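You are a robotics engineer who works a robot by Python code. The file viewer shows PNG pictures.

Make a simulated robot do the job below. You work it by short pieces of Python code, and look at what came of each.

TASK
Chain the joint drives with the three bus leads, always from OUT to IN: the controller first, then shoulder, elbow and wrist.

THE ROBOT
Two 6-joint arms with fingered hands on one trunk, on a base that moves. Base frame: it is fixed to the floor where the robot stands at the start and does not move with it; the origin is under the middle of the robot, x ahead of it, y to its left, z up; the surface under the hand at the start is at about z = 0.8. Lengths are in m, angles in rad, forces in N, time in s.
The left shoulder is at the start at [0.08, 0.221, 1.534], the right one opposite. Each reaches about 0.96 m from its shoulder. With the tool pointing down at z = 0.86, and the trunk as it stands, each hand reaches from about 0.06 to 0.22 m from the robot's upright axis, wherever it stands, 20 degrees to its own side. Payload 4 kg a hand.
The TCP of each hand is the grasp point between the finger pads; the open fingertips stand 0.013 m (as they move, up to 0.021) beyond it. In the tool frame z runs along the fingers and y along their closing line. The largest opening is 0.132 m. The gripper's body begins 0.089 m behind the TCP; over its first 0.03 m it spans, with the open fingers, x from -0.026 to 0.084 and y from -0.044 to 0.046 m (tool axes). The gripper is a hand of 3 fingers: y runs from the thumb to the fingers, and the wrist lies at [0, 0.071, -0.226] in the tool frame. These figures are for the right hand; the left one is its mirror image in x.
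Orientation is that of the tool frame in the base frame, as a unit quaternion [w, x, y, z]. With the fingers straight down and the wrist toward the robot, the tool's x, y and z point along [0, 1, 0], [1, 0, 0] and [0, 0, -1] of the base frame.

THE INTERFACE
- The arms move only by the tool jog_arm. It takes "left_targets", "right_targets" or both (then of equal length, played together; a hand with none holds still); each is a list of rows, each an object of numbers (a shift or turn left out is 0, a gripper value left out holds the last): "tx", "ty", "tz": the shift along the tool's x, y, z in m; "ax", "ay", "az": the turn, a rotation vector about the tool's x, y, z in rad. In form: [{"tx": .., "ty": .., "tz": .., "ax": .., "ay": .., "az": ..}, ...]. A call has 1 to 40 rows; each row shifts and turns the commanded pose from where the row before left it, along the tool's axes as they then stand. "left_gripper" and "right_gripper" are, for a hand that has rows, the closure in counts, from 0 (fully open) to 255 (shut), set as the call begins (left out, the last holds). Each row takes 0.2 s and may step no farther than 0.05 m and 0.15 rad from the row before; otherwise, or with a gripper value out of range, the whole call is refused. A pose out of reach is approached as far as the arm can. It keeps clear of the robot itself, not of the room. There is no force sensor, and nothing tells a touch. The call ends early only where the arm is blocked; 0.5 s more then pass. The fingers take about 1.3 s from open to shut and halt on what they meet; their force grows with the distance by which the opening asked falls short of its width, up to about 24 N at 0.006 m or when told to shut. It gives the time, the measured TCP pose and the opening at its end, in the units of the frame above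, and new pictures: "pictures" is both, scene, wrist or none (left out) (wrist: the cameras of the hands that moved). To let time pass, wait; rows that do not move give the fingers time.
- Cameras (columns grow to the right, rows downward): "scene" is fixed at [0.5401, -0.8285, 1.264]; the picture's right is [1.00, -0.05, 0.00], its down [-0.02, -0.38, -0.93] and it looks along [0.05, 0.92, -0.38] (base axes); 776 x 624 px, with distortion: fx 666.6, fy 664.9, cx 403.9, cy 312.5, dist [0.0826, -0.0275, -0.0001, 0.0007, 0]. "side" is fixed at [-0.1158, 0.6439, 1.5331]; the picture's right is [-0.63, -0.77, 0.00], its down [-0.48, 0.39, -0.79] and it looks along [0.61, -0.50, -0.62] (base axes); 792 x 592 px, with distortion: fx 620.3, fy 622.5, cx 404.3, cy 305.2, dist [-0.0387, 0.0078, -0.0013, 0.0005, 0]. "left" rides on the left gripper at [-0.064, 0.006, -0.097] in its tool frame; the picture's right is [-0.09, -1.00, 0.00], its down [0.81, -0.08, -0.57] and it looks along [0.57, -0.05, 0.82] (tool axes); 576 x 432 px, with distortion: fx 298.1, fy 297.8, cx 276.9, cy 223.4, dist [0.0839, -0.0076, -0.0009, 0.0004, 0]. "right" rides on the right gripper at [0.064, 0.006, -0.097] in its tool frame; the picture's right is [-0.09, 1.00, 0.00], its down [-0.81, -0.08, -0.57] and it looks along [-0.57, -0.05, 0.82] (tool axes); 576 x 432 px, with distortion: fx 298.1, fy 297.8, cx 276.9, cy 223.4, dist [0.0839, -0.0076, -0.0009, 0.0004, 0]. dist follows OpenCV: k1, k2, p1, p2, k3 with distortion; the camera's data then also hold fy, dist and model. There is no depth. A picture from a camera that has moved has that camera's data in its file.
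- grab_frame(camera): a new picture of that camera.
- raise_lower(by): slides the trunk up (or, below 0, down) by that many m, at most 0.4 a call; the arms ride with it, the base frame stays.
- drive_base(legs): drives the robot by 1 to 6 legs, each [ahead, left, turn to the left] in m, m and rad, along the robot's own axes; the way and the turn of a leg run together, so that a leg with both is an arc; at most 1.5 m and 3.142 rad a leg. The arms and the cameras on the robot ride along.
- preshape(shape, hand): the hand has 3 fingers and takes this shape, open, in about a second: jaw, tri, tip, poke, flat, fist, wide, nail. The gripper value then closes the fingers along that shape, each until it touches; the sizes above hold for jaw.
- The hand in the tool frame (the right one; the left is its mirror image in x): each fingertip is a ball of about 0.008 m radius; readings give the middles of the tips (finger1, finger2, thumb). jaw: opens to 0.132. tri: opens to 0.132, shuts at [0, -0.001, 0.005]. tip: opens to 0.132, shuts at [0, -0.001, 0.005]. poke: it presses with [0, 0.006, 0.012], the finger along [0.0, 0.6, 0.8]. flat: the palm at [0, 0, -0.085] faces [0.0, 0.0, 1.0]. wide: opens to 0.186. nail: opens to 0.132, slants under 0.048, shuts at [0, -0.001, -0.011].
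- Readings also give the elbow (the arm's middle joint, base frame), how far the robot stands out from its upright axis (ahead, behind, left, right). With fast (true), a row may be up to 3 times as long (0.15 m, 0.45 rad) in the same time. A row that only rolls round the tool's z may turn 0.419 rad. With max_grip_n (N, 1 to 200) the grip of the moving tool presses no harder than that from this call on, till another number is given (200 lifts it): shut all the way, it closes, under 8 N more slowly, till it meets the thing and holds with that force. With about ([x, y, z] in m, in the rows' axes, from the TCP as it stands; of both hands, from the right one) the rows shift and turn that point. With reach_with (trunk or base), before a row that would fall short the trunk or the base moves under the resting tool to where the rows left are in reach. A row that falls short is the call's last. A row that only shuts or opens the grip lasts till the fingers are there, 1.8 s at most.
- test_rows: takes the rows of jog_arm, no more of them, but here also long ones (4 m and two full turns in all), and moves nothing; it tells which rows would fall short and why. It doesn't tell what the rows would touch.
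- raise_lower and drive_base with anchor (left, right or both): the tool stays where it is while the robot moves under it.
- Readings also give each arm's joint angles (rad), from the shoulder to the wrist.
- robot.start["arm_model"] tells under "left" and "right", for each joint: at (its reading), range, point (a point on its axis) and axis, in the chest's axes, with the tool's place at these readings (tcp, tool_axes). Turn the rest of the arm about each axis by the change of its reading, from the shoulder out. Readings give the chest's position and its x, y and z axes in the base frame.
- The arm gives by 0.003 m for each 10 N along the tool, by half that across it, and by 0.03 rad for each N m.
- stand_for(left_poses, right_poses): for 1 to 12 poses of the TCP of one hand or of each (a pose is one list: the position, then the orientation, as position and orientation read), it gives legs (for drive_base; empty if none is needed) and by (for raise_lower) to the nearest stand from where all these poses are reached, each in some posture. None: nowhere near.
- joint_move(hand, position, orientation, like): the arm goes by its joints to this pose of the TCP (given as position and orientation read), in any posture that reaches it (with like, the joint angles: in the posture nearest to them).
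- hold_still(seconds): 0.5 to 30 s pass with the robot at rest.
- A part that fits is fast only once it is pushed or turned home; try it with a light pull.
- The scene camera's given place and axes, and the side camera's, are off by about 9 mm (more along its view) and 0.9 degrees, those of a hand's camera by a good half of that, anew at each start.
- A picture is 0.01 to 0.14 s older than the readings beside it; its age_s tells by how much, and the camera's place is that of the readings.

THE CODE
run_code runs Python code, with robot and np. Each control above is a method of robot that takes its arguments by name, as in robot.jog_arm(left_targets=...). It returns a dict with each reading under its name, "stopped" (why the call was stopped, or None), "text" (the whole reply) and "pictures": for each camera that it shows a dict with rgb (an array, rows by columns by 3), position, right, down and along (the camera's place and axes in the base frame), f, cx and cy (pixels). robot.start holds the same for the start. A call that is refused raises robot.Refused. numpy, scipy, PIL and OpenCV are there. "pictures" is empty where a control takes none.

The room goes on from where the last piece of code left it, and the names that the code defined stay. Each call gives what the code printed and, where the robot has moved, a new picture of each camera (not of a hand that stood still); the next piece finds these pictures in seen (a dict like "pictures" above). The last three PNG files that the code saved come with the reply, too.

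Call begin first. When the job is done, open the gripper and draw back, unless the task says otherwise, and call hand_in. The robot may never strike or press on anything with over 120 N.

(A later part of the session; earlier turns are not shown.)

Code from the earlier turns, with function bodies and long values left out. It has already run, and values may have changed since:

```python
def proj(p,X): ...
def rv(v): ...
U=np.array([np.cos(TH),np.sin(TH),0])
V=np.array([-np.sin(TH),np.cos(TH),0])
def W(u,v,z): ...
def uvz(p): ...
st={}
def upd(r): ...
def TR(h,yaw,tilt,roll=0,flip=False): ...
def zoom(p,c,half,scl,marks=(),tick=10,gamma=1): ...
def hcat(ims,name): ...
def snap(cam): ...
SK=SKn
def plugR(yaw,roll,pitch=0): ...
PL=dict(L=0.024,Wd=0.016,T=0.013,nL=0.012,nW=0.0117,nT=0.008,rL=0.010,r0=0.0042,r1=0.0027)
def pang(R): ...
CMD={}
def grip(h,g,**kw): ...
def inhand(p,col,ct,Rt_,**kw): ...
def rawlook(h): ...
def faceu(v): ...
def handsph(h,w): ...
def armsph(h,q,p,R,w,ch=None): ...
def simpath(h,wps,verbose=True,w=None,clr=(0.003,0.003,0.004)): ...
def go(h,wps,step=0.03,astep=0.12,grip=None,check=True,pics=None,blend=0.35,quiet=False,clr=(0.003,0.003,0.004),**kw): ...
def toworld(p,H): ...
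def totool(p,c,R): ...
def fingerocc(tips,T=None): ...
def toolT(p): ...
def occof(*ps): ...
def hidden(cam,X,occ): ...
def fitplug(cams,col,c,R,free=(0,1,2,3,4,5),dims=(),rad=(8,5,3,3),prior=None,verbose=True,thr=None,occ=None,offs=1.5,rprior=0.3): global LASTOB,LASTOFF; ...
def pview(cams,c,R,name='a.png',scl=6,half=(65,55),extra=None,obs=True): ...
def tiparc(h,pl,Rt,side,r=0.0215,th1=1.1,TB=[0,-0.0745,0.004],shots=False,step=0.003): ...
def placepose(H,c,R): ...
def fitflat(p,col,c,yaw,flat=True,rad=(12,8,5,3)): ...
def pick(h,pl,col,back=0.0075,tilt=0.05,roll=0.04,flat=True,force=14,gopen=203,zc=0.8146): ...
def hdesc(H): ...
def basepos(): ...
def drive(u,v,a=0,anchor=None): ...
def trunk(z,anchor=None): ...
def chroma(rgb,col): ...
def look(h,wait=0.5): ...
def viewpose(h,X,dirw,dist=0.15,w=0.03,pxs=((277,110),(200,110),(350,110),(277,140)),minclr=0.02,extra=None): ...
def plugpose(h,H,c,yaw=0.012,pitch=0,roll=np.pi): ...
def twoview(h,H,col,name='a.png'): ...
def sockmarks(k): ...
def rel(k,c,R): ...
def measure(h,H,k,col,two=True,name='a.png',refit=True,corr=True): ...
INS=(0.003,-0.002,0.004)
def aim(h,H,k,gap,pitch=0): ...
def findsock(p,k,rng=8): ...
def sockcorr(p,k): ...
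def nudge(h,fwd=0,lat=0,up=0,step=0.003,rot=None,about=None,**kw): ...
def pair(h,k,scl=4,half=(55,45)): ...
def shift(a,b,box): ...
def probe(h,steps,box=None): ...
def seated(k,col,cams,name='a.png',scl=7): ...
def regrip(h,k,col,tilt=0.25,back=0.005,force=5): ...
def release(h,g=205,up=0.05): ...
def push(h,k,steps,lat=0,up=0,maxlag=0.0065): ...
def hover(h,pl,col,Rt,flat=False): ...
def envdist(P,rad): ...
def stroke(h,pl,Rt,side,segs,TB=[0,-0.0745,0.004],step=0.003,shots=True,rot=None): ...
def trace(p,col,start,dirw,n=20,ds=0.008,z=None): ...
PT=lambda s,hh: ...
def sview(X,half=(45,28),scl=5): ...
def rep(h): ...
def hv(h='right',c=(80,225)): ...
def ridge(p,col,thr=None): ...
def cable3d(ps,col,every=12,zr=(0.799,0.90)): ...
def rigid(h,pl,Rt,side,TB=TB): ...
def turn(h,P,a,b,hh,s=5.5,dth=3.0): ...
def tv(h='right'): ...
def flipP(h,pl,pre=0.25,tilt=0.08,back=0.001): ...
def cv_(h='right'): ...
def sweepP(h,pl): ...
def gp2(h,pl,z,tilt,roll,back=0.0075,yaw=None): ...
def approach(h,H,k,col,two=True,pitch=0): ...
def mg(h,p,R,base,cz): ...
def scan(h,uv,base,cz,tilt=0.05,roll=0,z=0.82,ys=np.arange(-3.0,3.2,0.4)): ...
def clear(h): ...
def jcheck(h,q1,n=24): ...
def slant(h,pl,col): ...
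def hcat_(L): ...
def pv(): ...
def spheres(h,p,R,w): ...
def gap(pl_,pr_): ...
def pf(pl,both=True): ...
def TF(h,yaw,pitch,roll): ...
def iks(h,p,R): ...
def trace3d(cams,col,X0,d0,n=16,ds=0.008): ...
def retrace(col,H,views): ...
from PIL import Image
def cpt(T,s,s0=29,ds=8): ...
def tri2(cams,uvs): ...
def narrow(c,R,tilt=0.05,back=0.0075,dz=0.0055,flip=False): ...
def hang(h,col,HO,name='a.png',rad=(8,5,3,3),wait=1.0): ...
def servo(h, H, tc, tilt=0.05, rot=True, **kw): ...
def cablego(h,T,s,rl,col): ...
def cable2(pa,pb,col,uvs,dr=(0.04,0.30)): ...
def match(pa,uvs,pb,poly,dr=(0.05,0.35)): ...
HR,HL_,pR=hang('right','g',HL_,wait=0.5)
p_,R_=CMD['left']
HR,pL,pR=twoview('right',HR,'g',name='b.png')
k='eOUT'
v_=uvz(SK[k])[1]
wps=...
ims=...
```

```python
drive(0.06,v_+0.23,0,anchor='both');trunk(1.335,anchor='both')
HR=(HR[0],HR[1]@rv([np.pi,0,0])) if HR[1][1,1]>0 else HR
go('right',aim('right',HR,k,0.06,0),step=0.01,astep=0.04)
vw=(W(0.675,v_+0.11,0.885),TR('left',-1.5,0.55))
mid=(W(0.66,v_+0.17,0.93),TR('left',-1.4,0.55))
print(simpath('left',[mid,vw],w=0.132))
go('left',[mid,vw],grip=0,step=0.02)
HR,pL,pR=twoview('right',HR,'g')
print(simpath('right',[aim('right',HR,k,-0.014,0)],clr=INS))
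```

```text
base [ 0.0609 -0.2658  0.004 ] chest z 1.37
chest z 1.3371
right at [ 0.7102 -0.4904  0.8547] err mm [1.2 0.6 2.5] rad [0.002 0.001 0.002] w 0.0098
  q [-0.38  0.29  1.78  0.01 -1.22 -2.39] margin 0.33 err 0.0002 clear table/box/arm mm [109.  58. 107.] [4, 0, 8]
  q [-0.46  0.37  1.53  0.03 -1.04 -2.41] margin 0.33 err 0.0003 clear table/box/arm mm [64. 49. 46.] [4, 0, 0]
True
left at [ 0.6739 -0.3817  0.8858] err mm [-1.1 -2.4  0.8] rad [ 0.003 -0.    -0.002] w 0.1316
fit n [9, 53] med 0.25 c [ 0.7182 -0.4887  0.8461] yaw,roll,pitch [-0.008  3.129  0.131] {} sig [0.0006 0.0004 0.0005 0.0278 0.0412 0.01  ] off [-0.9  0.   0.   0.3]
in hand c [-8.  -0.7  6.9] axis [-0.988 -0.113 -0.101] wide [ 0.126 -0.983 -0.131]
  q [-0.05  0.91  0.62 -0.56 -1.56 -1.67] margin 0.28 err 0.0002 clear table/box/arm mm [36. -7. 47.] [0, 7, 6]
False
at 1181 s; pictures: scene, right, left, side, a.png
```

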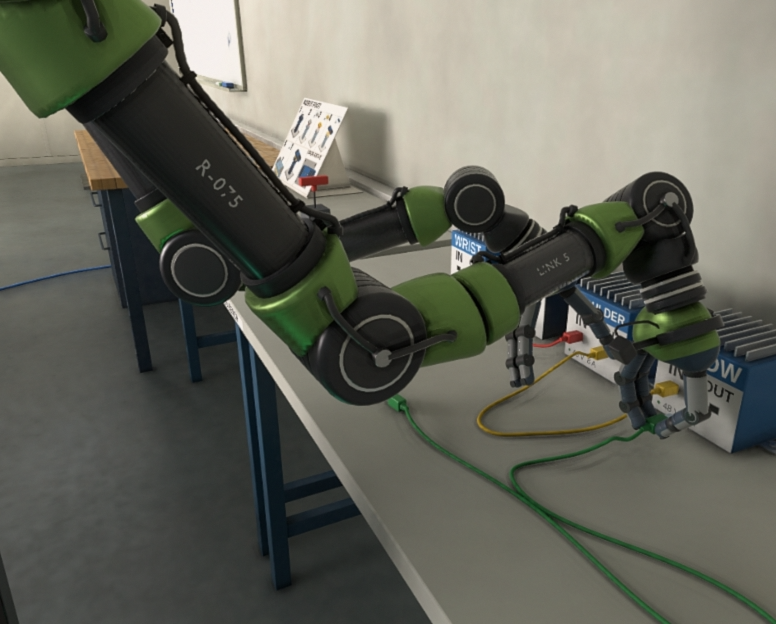

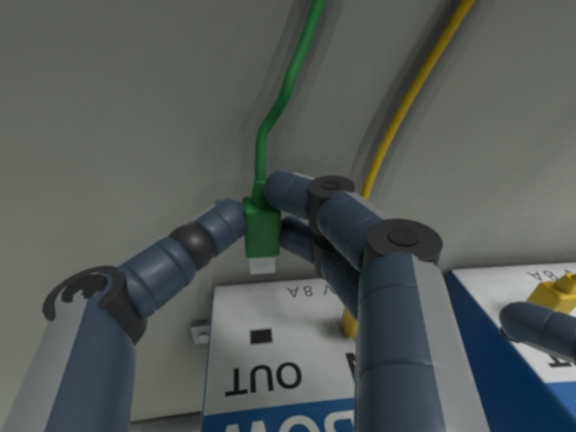

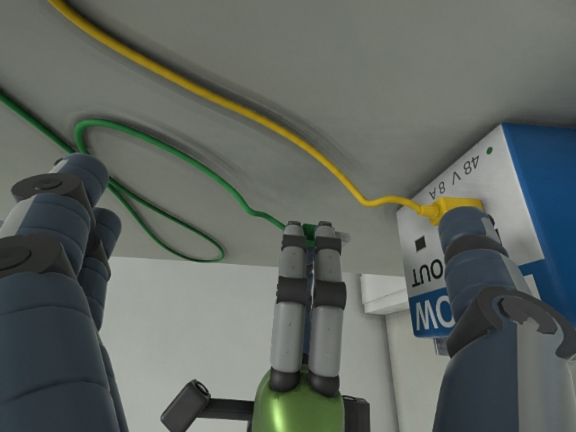

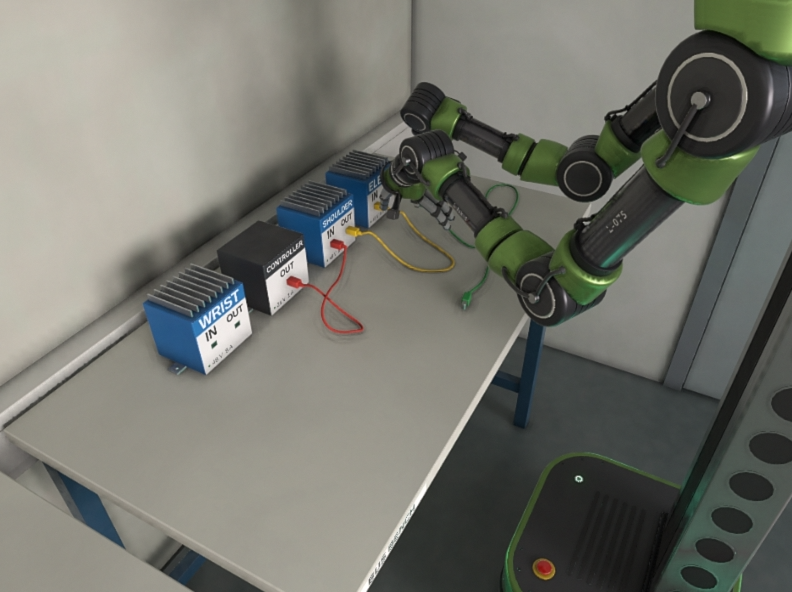

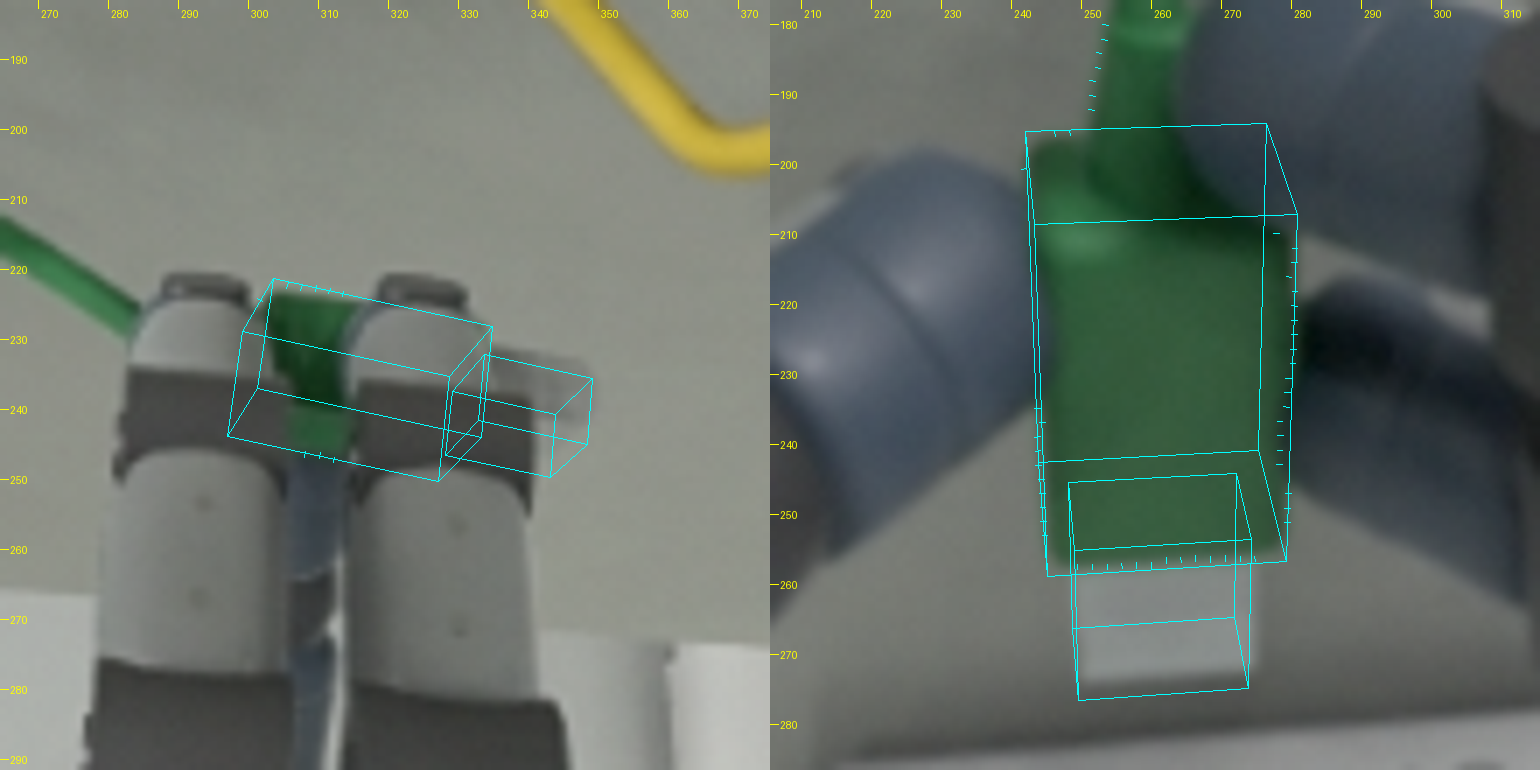

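```python
HR0=HR
p_,R_=CMD['right'];go('right',(p_-U*0.04,R_),step=0.01)
go('left',(W(0.69,v_+0.085,0.875),TR('left',-1.6,0.75)),step=0.012,astep=0.05)
pR=look('right');pL=look('left',0);cw,Rw=toworld(pR,HR)
q=proj(pL,cw)[0]
hcat([zoom(pL,q+[8,0],(42,36),10,gamma=0.9),zoom(pR,(262,245),(36,36),10,gamma=0.9)],'a.png')
```

```text
right at [ 0.6695 -0.4915  0.8524] err mm [ 0.  -0.7 -0.7] rad [ 0.001 -0.001  0.003] w 0.0098
left at [ 0.6905 -0.4053  0.874 ] err mm [ 0.5 -1.  -1. ] rad [ 0.004  0.001 -0.   ] w 0.1316
at 1185 s; pictures: scene, right, left, side, a.png
```

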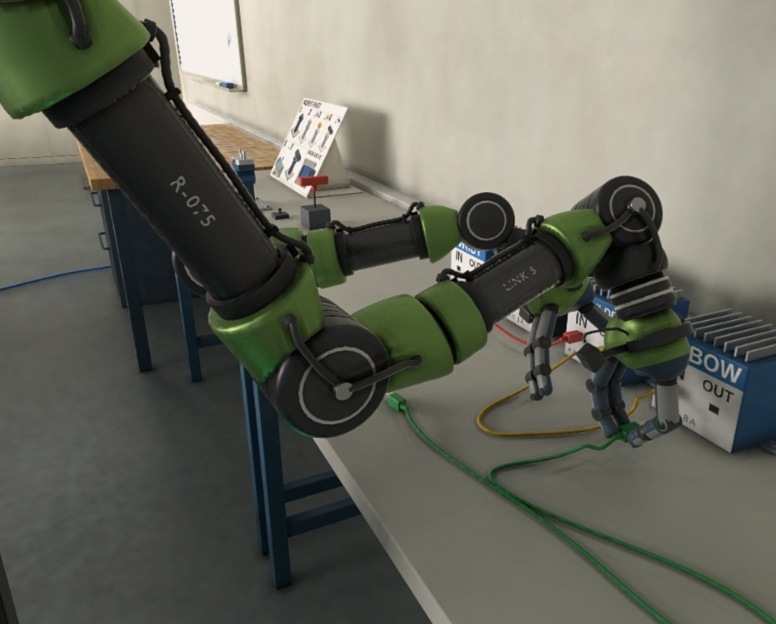

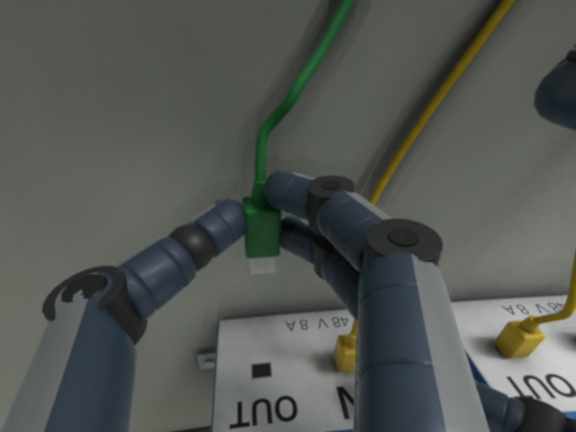

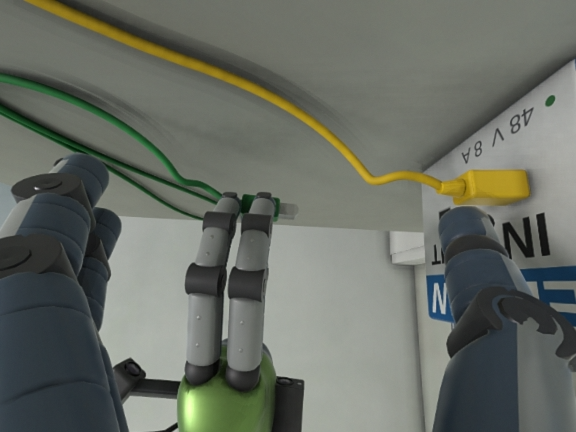

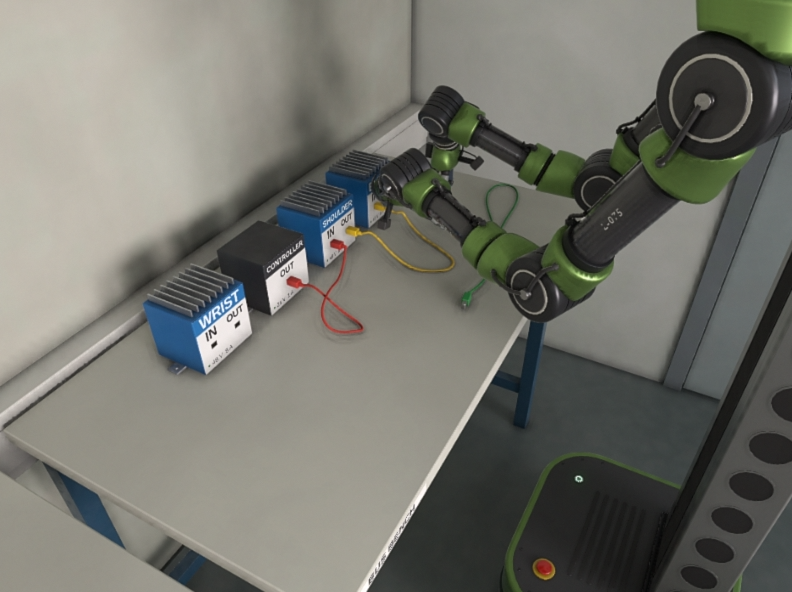

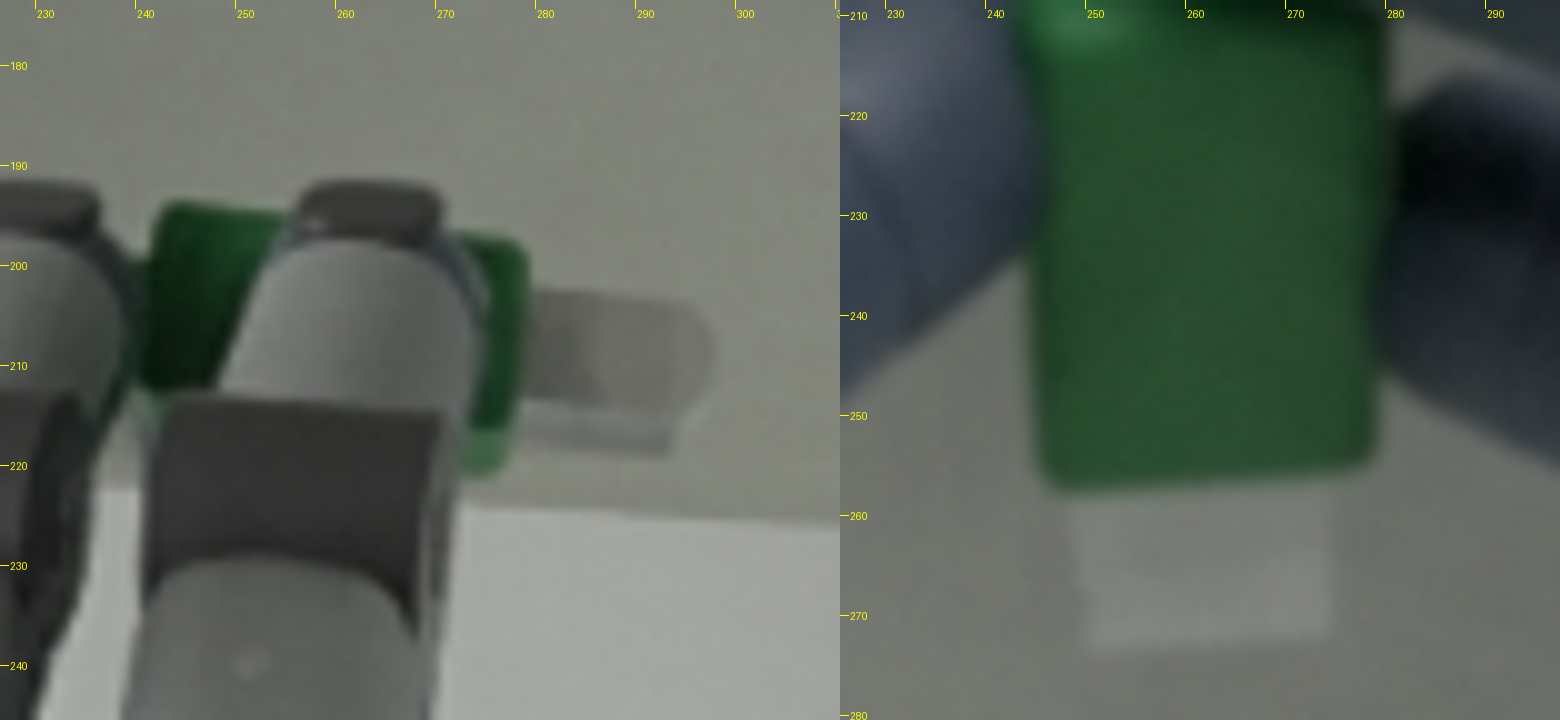

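```python
cw,Rw=toworld(pR,HR);y_,r_,p_=pang(Rw);Rw=plugR(y_,r_,0.06)
occ_=occof(pR,pL)
pts=[(246,193.9),(252,194.6),(274,196.7),(277,197.0)]
def prior(c,R):
    T,Wd,L=PL['T'],PL['Wd'],0.025
    # lower near edge of the body in the left picture
    sgn=np.sign(R[2,2]);sy=np.sign(R[:,1]@V)
    a=proj(pL,c+R@np.array([-0.011,sy*(Wd/2-0.0005),-sgn*T/2]))[0];b=proj(pL,c+R@np.array([0.011,sy*(Wd/2-0.0005),-sgn*T/2]))[0]
    sl=(b[1]-a[1])/(b[0]-a[0]);return np.array([(sl-0.102)/0.004])
cw,Rw=fitplug([pL,pR],'g',cw,Rw,occ=occ_,prior=prior);pview([pL,pR],cw,Rw,'a.png',half=(50,50),scl=8)
HR=totool(pR,cw,Rw);hdesc(HR)
for pt_ in (0,0.03,0.05): print(pt_,simpath('right',[aim('right',HR,k,-0.014,pt_)],clr=INS))
```

```text
fit n [14, 56] med 0.25 c [ 0.6795 -0.491   0.8452] yaw,roll,pitch [-0.001  3.103  0.043] {} sig [0.0009 0.0005 0.0009 0.0258 0.0095 0.0079] off [-1.  -0.9 -0.2  1.9]
in hand c [-8.5 -0.8  7.9] axis [-0.993 -0.118 -0.012] wide [ 0.118 -0.98  -0.157]
  q [-0.04  0.8   0.84 -0.54 -1.58 -1.68] margin 0.23 err 0.0000 clear table/box/arm mm [36. -0. 24.] [0, 4, 6]
0 True
  q [-0.04  0.77  0.89 -0.54 -1.57 -1.67] margin 0.23 err 0.0000 clear table/box/arm mm [36. -0. 23.] [0, 4, 6]
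0.03 True
  q [-0.04  0.75  0.93 -0.54 -1.57 -1.67] margin 0.23 err 0.0000 clear table/box/arm mm [35. -0. 23.] [0, 4, 6]
0.05 True
at 1185 s; pictures: a.png
```

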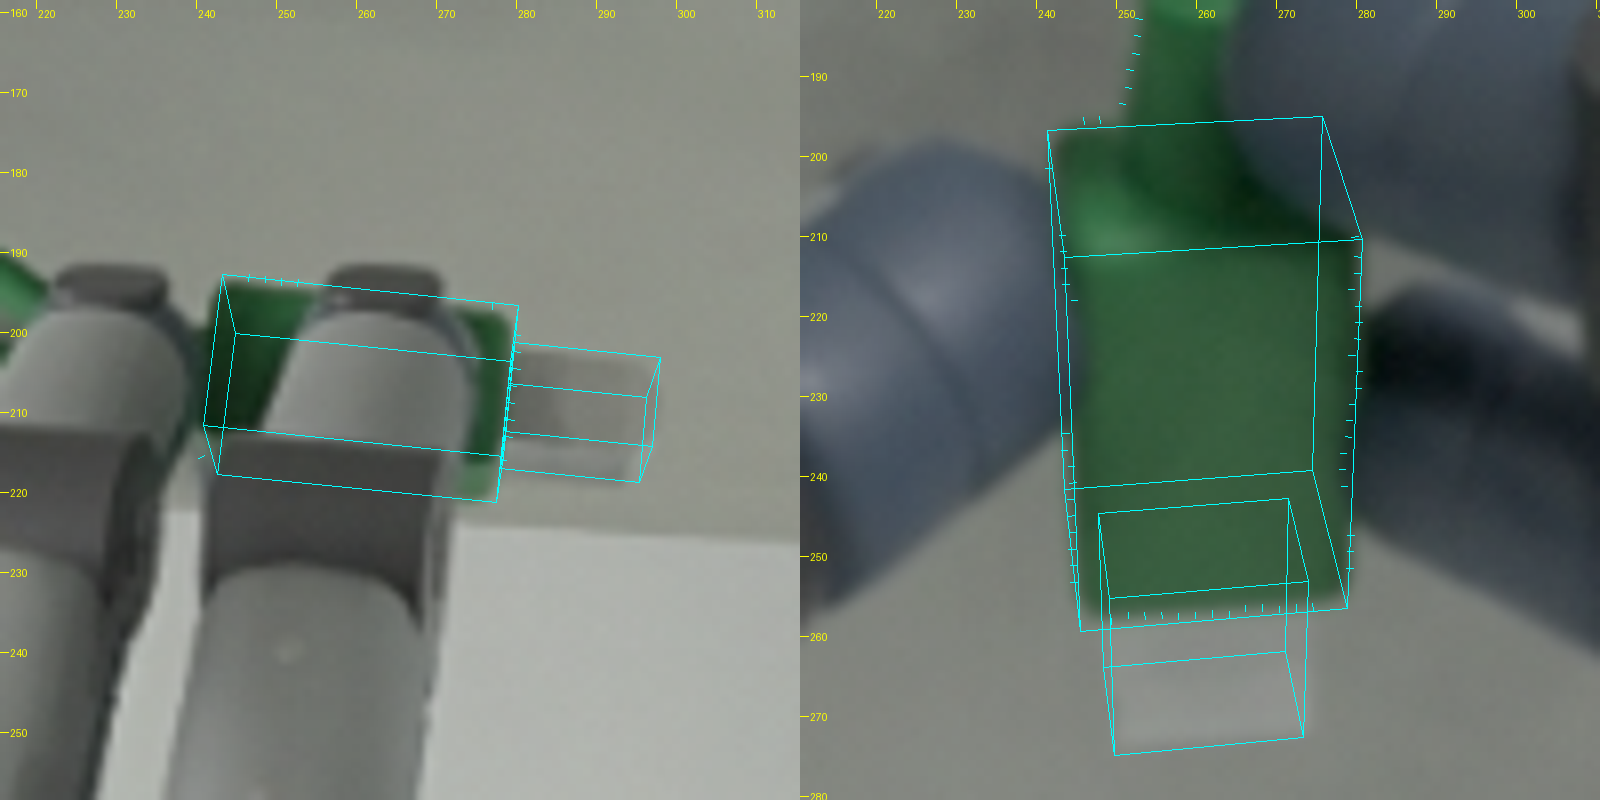

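```python
dep=(cw-pR['position'])@np.array(pR['along']);of=LASTOFF[1]
HR=totool(pR,cw+(np.array(pR['right'])*of[0]+np.array(pR['down'])*of[1])*dep/298,Rw);hdesc(HR)
go('left',(W(0.69,v_+0.105,0.884),TR('left',-1.55,0.7)),step=0.012,astep=0.05)
d,a=approach('right',HR,k,'g',pitch=0.02)
```

```text
in hand c [-9.1 -0.9  7.4] axis [-0.993 -0.118 -0.012] wide [ 0.118 -0.98  -0.157]
left at [ 0.6894 -0.385   0.8858] err mm [-0.6 -0.7  1.8] rad [-0.005  0.001  0.002] w 0.1316
right cam shift mm [-1.6  0.7 -1.7] score 0.60
own cam: tip rel mm [-11.9   0.1  -0.7] yaw/roll/pitch [-0.006 -0.     0.02 ]
left cam shift mm [-1.6 -1.2  0.8] score 0.60
refit: tip rel mm [-12.2   0.2   0. ] yaw/roll/pitch [-0.007 -0.004  0.045] off [-0.5  1.3  0.   0.1]
right cam shift mm [-0.8  2.  -0.6] score 0.53
own cam: tip rel mm [-7.4  0.1 -2.3] yaw/roll/pitch [-0.004 -0.     0.018]
left cam shift mm [-1.6 -1.2  0.8] score 0.52
refit: tip rel mm [-7.5  0.1 -2. ] yaw/roll/pitch [-0.008 -0.011  0.042] off [-1.3  3.   0.   0.2]
right cam shift mm [-1.1  1.3 -1.1] score 0.55
own cam: tip rel mm [-8.5  0.7  0.2] yaw/roll/pitch [-0.005 -0.001  0.019]
left cam shift mm [-1.6 -1.2  0.8] score 0.56
refit: tip rel mm [-8.3  0.7  0.4] yaw/roll/pitch [-0.009 -0.01   0.053] off [-1.3  2.6  0.1  0.2]
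right cam shift mm [-0.6  1.4 -0.5] score 0.57
own cam: tip rel mm [-8.6 -0.3  0.1] yaw/roll/pitch [-0.003  0.001  0.021]
left cam shift mm [-1.6 -1.2  0.8] score 0.57
refit: tip rel mm [-8.4 -0.3  0.3] yaw/roll/pitch [-0.004 -0.011  0.051] off [-1.1  2.6  0.   0.2]
at 1192 s; pictures: scene, right, left, side, a.png
```

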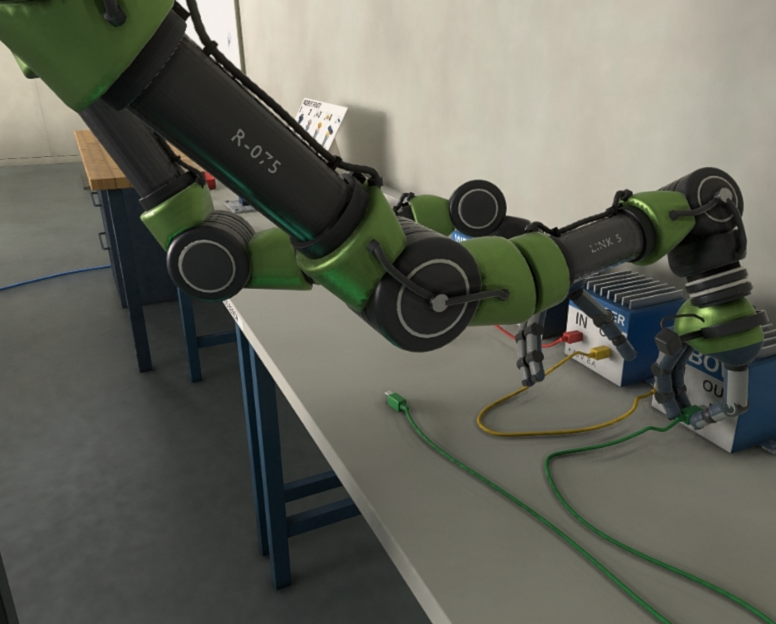

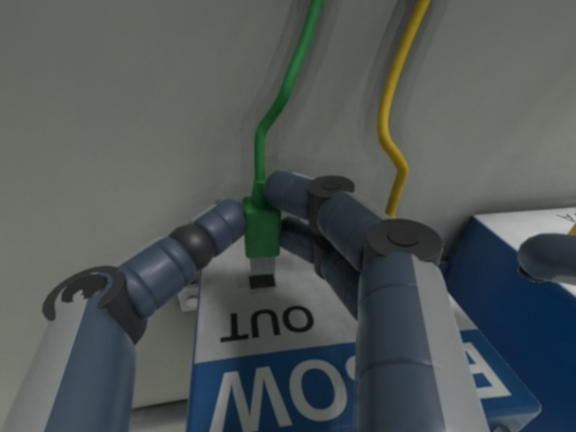

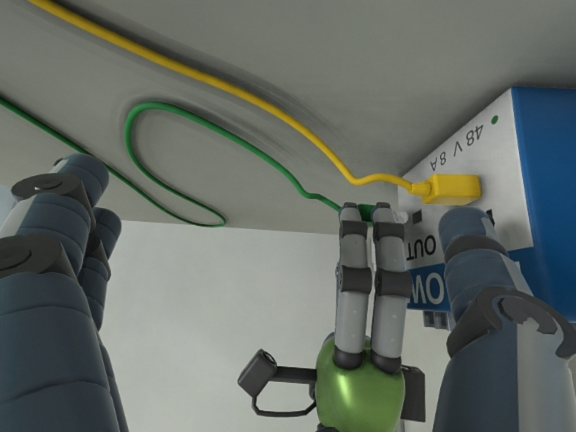

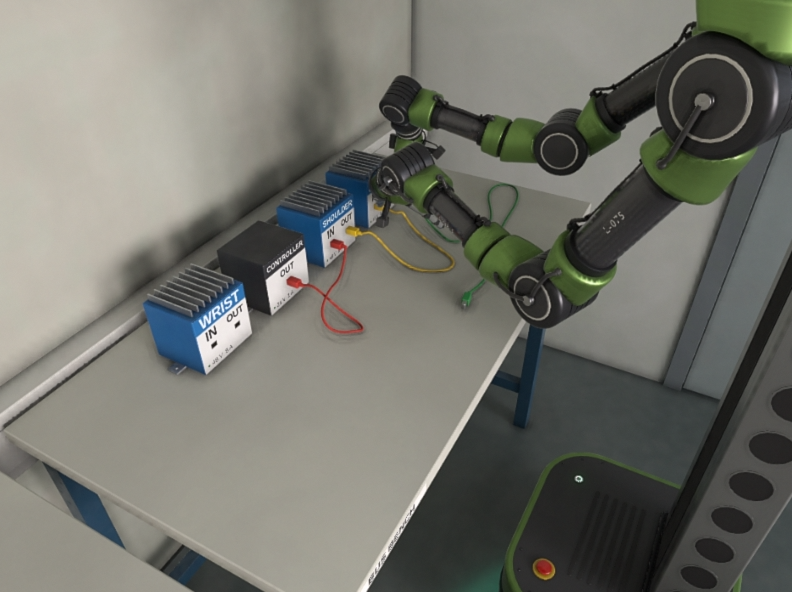

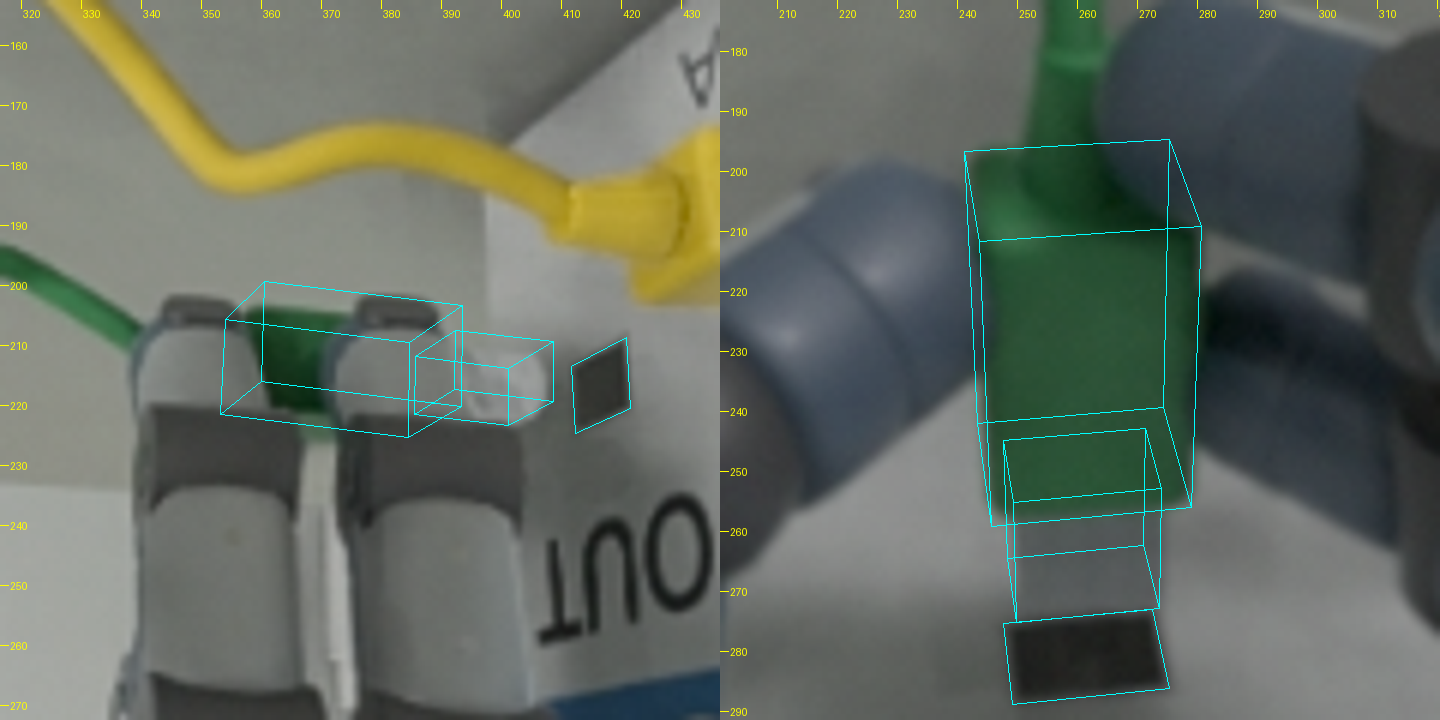

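```python
push('right',k,[0.0078,0.004,0.004,0.003,0.003,0.003,0.002],up=-0.001,lat=0.0002)
```

```text
cmd 7.8 moved 6.2 lag 1.6 lat -0.4 up 0.2 defl [ 0.001 -0.001 -0.003] w 0.0098
cmd 11.8 moved 10.5 lag 1.3 lat -0.6 up 2.0 defl [ 0.001 -0.001 -0.003] w 0.0098
cmd 15.8 moved 13.7 lag 2.1 lat -1.5 up 0.3 defl [-0.     0.003 -0.005] w 0.0096
cmd 18.8 moved 15.9 lag 2.9 lat -0.6 up 0.2 defl [ 0.     0.005 -0.005] w 0.0096
cmd 21.8 moved 18.0 lag 3.8 lat -0.1 up 1.1 defl [-0.002  0.009 -0.005] w 0.0096
cmd 24.8 moved 19.4 lag 5.4 lat 0.5 up 0.2 defl [ 0.001  0.011 -0.004] w 0.0096
cmd 26.8 moved 22.7 lag 4.1 lat 0.5 up 1.2 defl [ 0.     0.007 -0.003] w 0.0097
at 1198 s; pictures: scene, right, side, a.png
```

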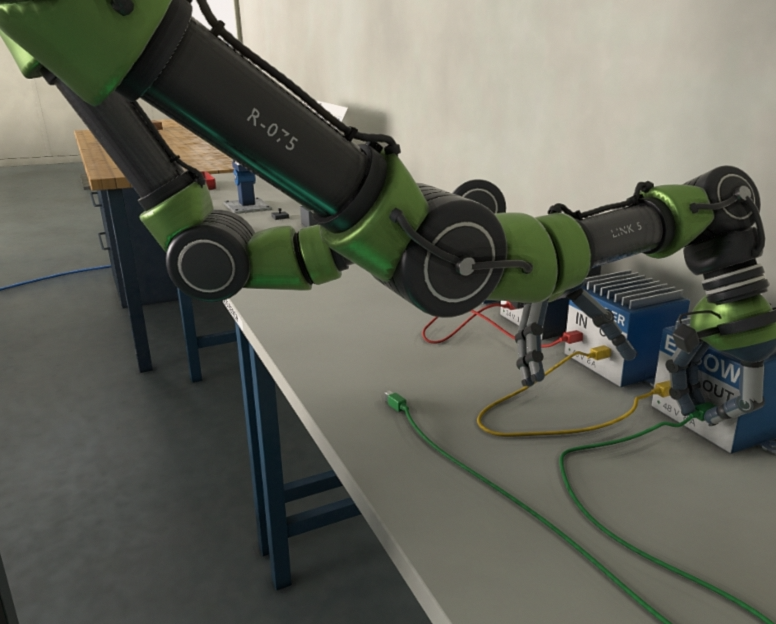

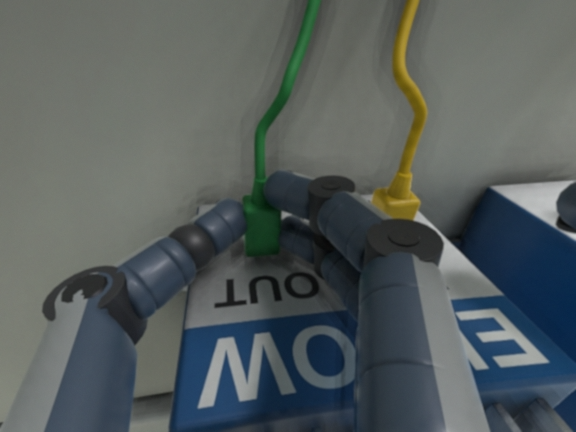

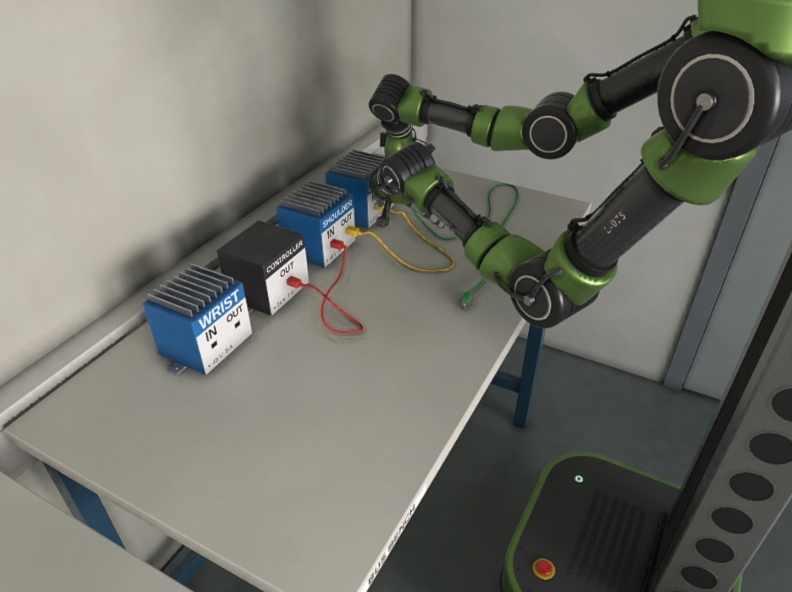

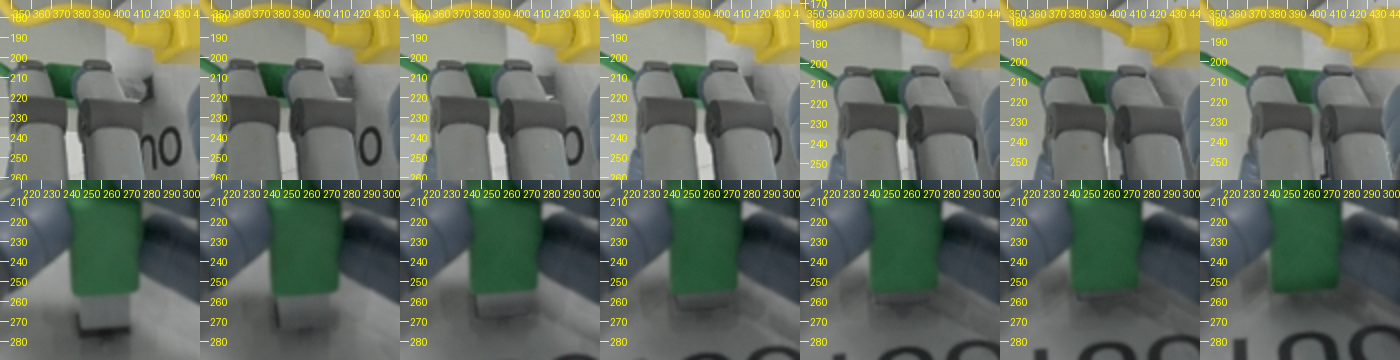

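```python
probe('right',[0.003,0.002,-0.005,-0.003,-0.002,-0.0015,0.005,0.003,-0.003],box=(215,270,300,305))
```

```text
step 3.0  u 0.7853 lag 5.7 pitchdefl 0.013 panel px [ 0.5 -2. ] plug px [ 0.5  -0.75] w 0.0097
step 2.0  u 0.7857 lag 7.3 pitchdefl 0.015 panel px [ 0.5 -2.5] plug px [ 0.75 -1.25] w 0.0096
step -5.0  u 0.7855 lag 2.5 pitchdefl 0.009 panel px [ 0. -2.] plug px [ 0.5  -0.75] w 0.0096
step -3.0  u 0.7850 lag -0.0 pitchdefl 0.003 panel px [ 0.  -1.5] plug px [ 0.5  -0.25] w 0.0096
step -2.0  u 0.7854 lag -2.4 pitchdefl -0.003 panel px [ 0.  -0.5] plug px [0.  0.5] w 0.0097
step -1.5  u 0.7850 lag -3.5 pitchdefl -0.003 panel px [-0.5  -0.25] plug px [-0.5  1. ] w 0.0097
step 5.0  u 0.7857 lag 0.8 pitchdefl 0.005 panel px [-0.25 -1.  ] plug px [0.25 0.  ] w 0.0097
step 3.0  u 0.7853 lag 4.2 pitchdefl 0.007 panel px [-0.25 -1.25] plug px [ 0.5  -0.75] w 0.0097
step -3.0  u 0.7850 lag 1.5 pitchdefl 0.005 panel px [-0.5 -1. ] plug px [0. 0.] w 0.0097
at 1205 s; pictures: scene, side, a.png
```

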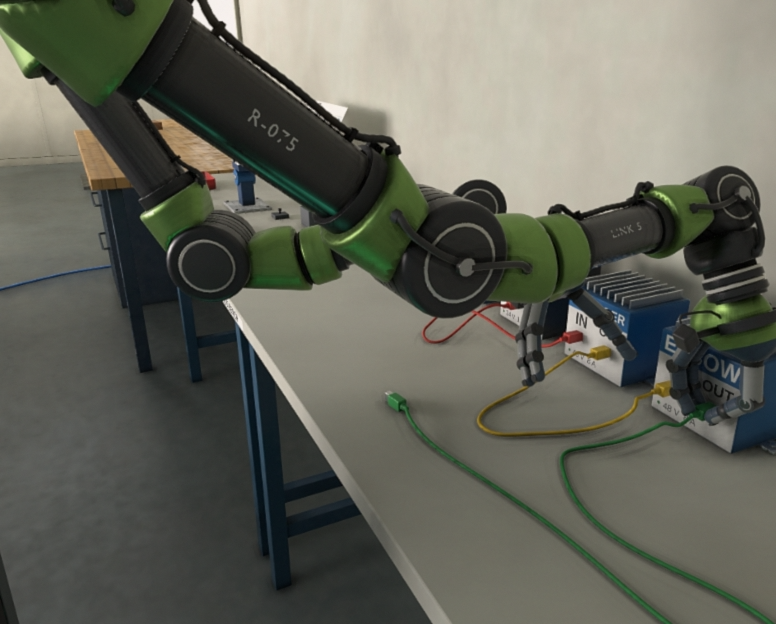

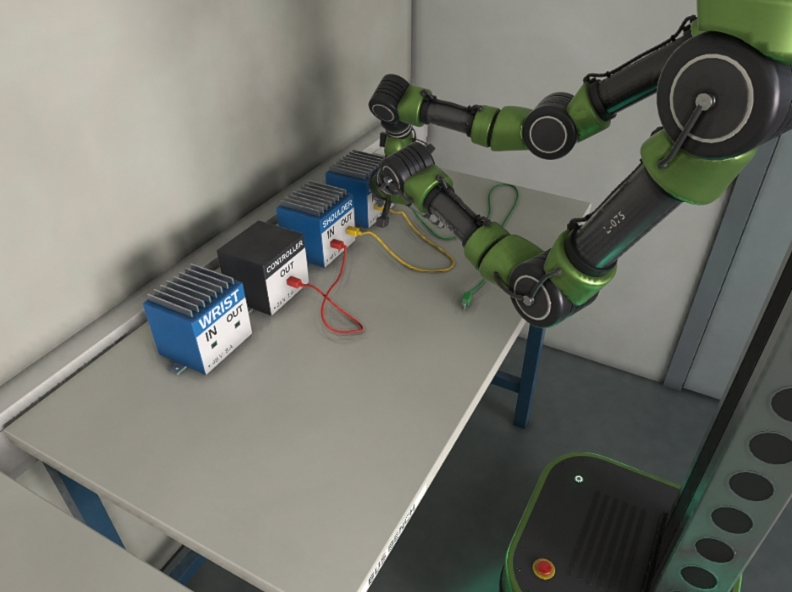

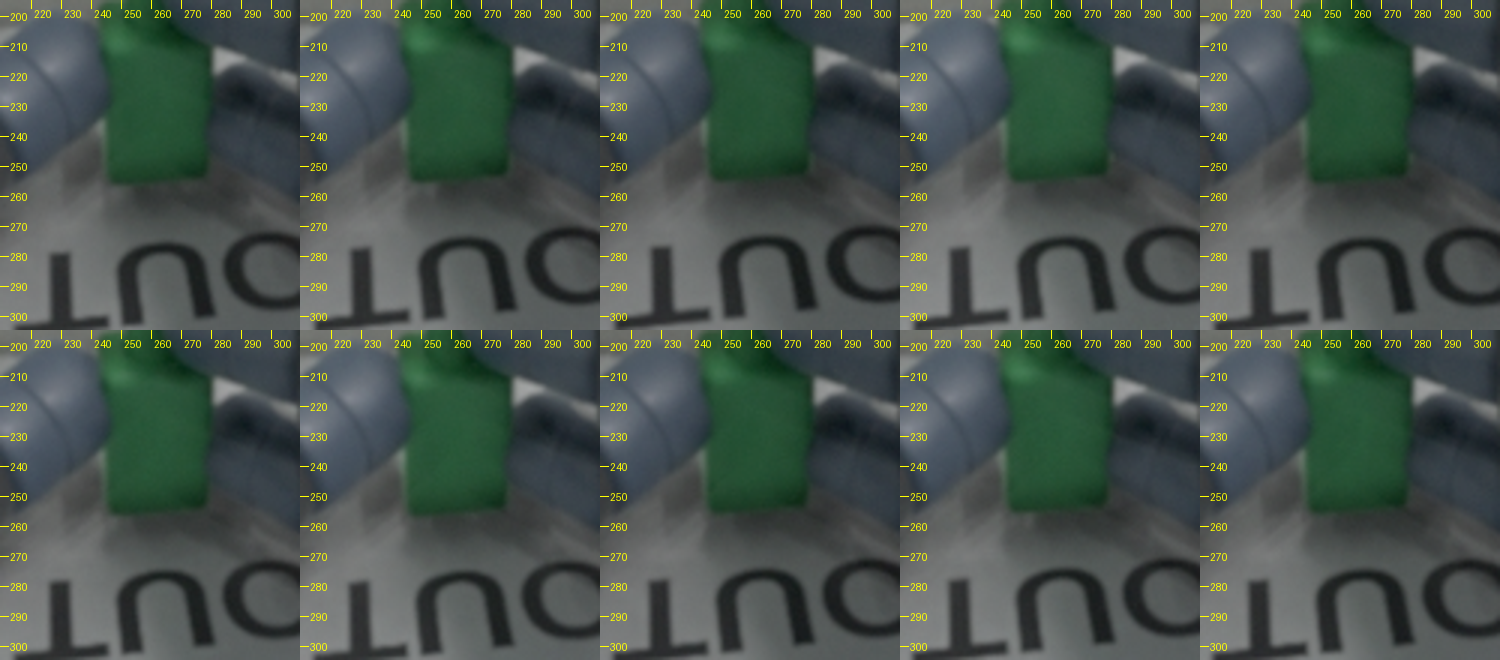

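```python
release('right',g=214)
pR=look('right');pL=look('left',0);seated(k,'g',[pL,pR],'b.png')
go('left',[(W(0.66,-0.32,0.94),TR('left',-1.4,0.55)),(W(0.62,-0.05,1.02),TR('left',-0.9,0.4,-0.1))],step=0.025,astep=0.08)
go('right',(W(0.64,-0.50,0.98),TR('right',0.3,0.2,0.0)),step=0.02)
```

```text
grip 214 w 0.0219 [[0.013, 0.0195, 0.0049], [-0.0116, 0.0186, 0.0057], [-0.0002, -0.0203, 0.0036]]
right at [ 0.7658 -0.49    0.9024] err mm [0.5 2.4 0.3] rad [-0.001  0.001 -0.003] w 0.0216
eOUT tip rel mm [14.6 -0.6 -1.9] ang [-0.006 -0.008 -0.004]
left at [ 0.6186 -0.05    1.0214] err mm [-1.4 -0.   1.4] rad [-0.001  0.    -0.003] w 0.1316
right at [ 0.6406 -0.5     0.982 ] err mm [ 0.6 -0.   2. ] rad [ 0.    -0.004 -0.003] w 0.0216
at 1216 s; pictures: scene, right, left, side, b.png
```

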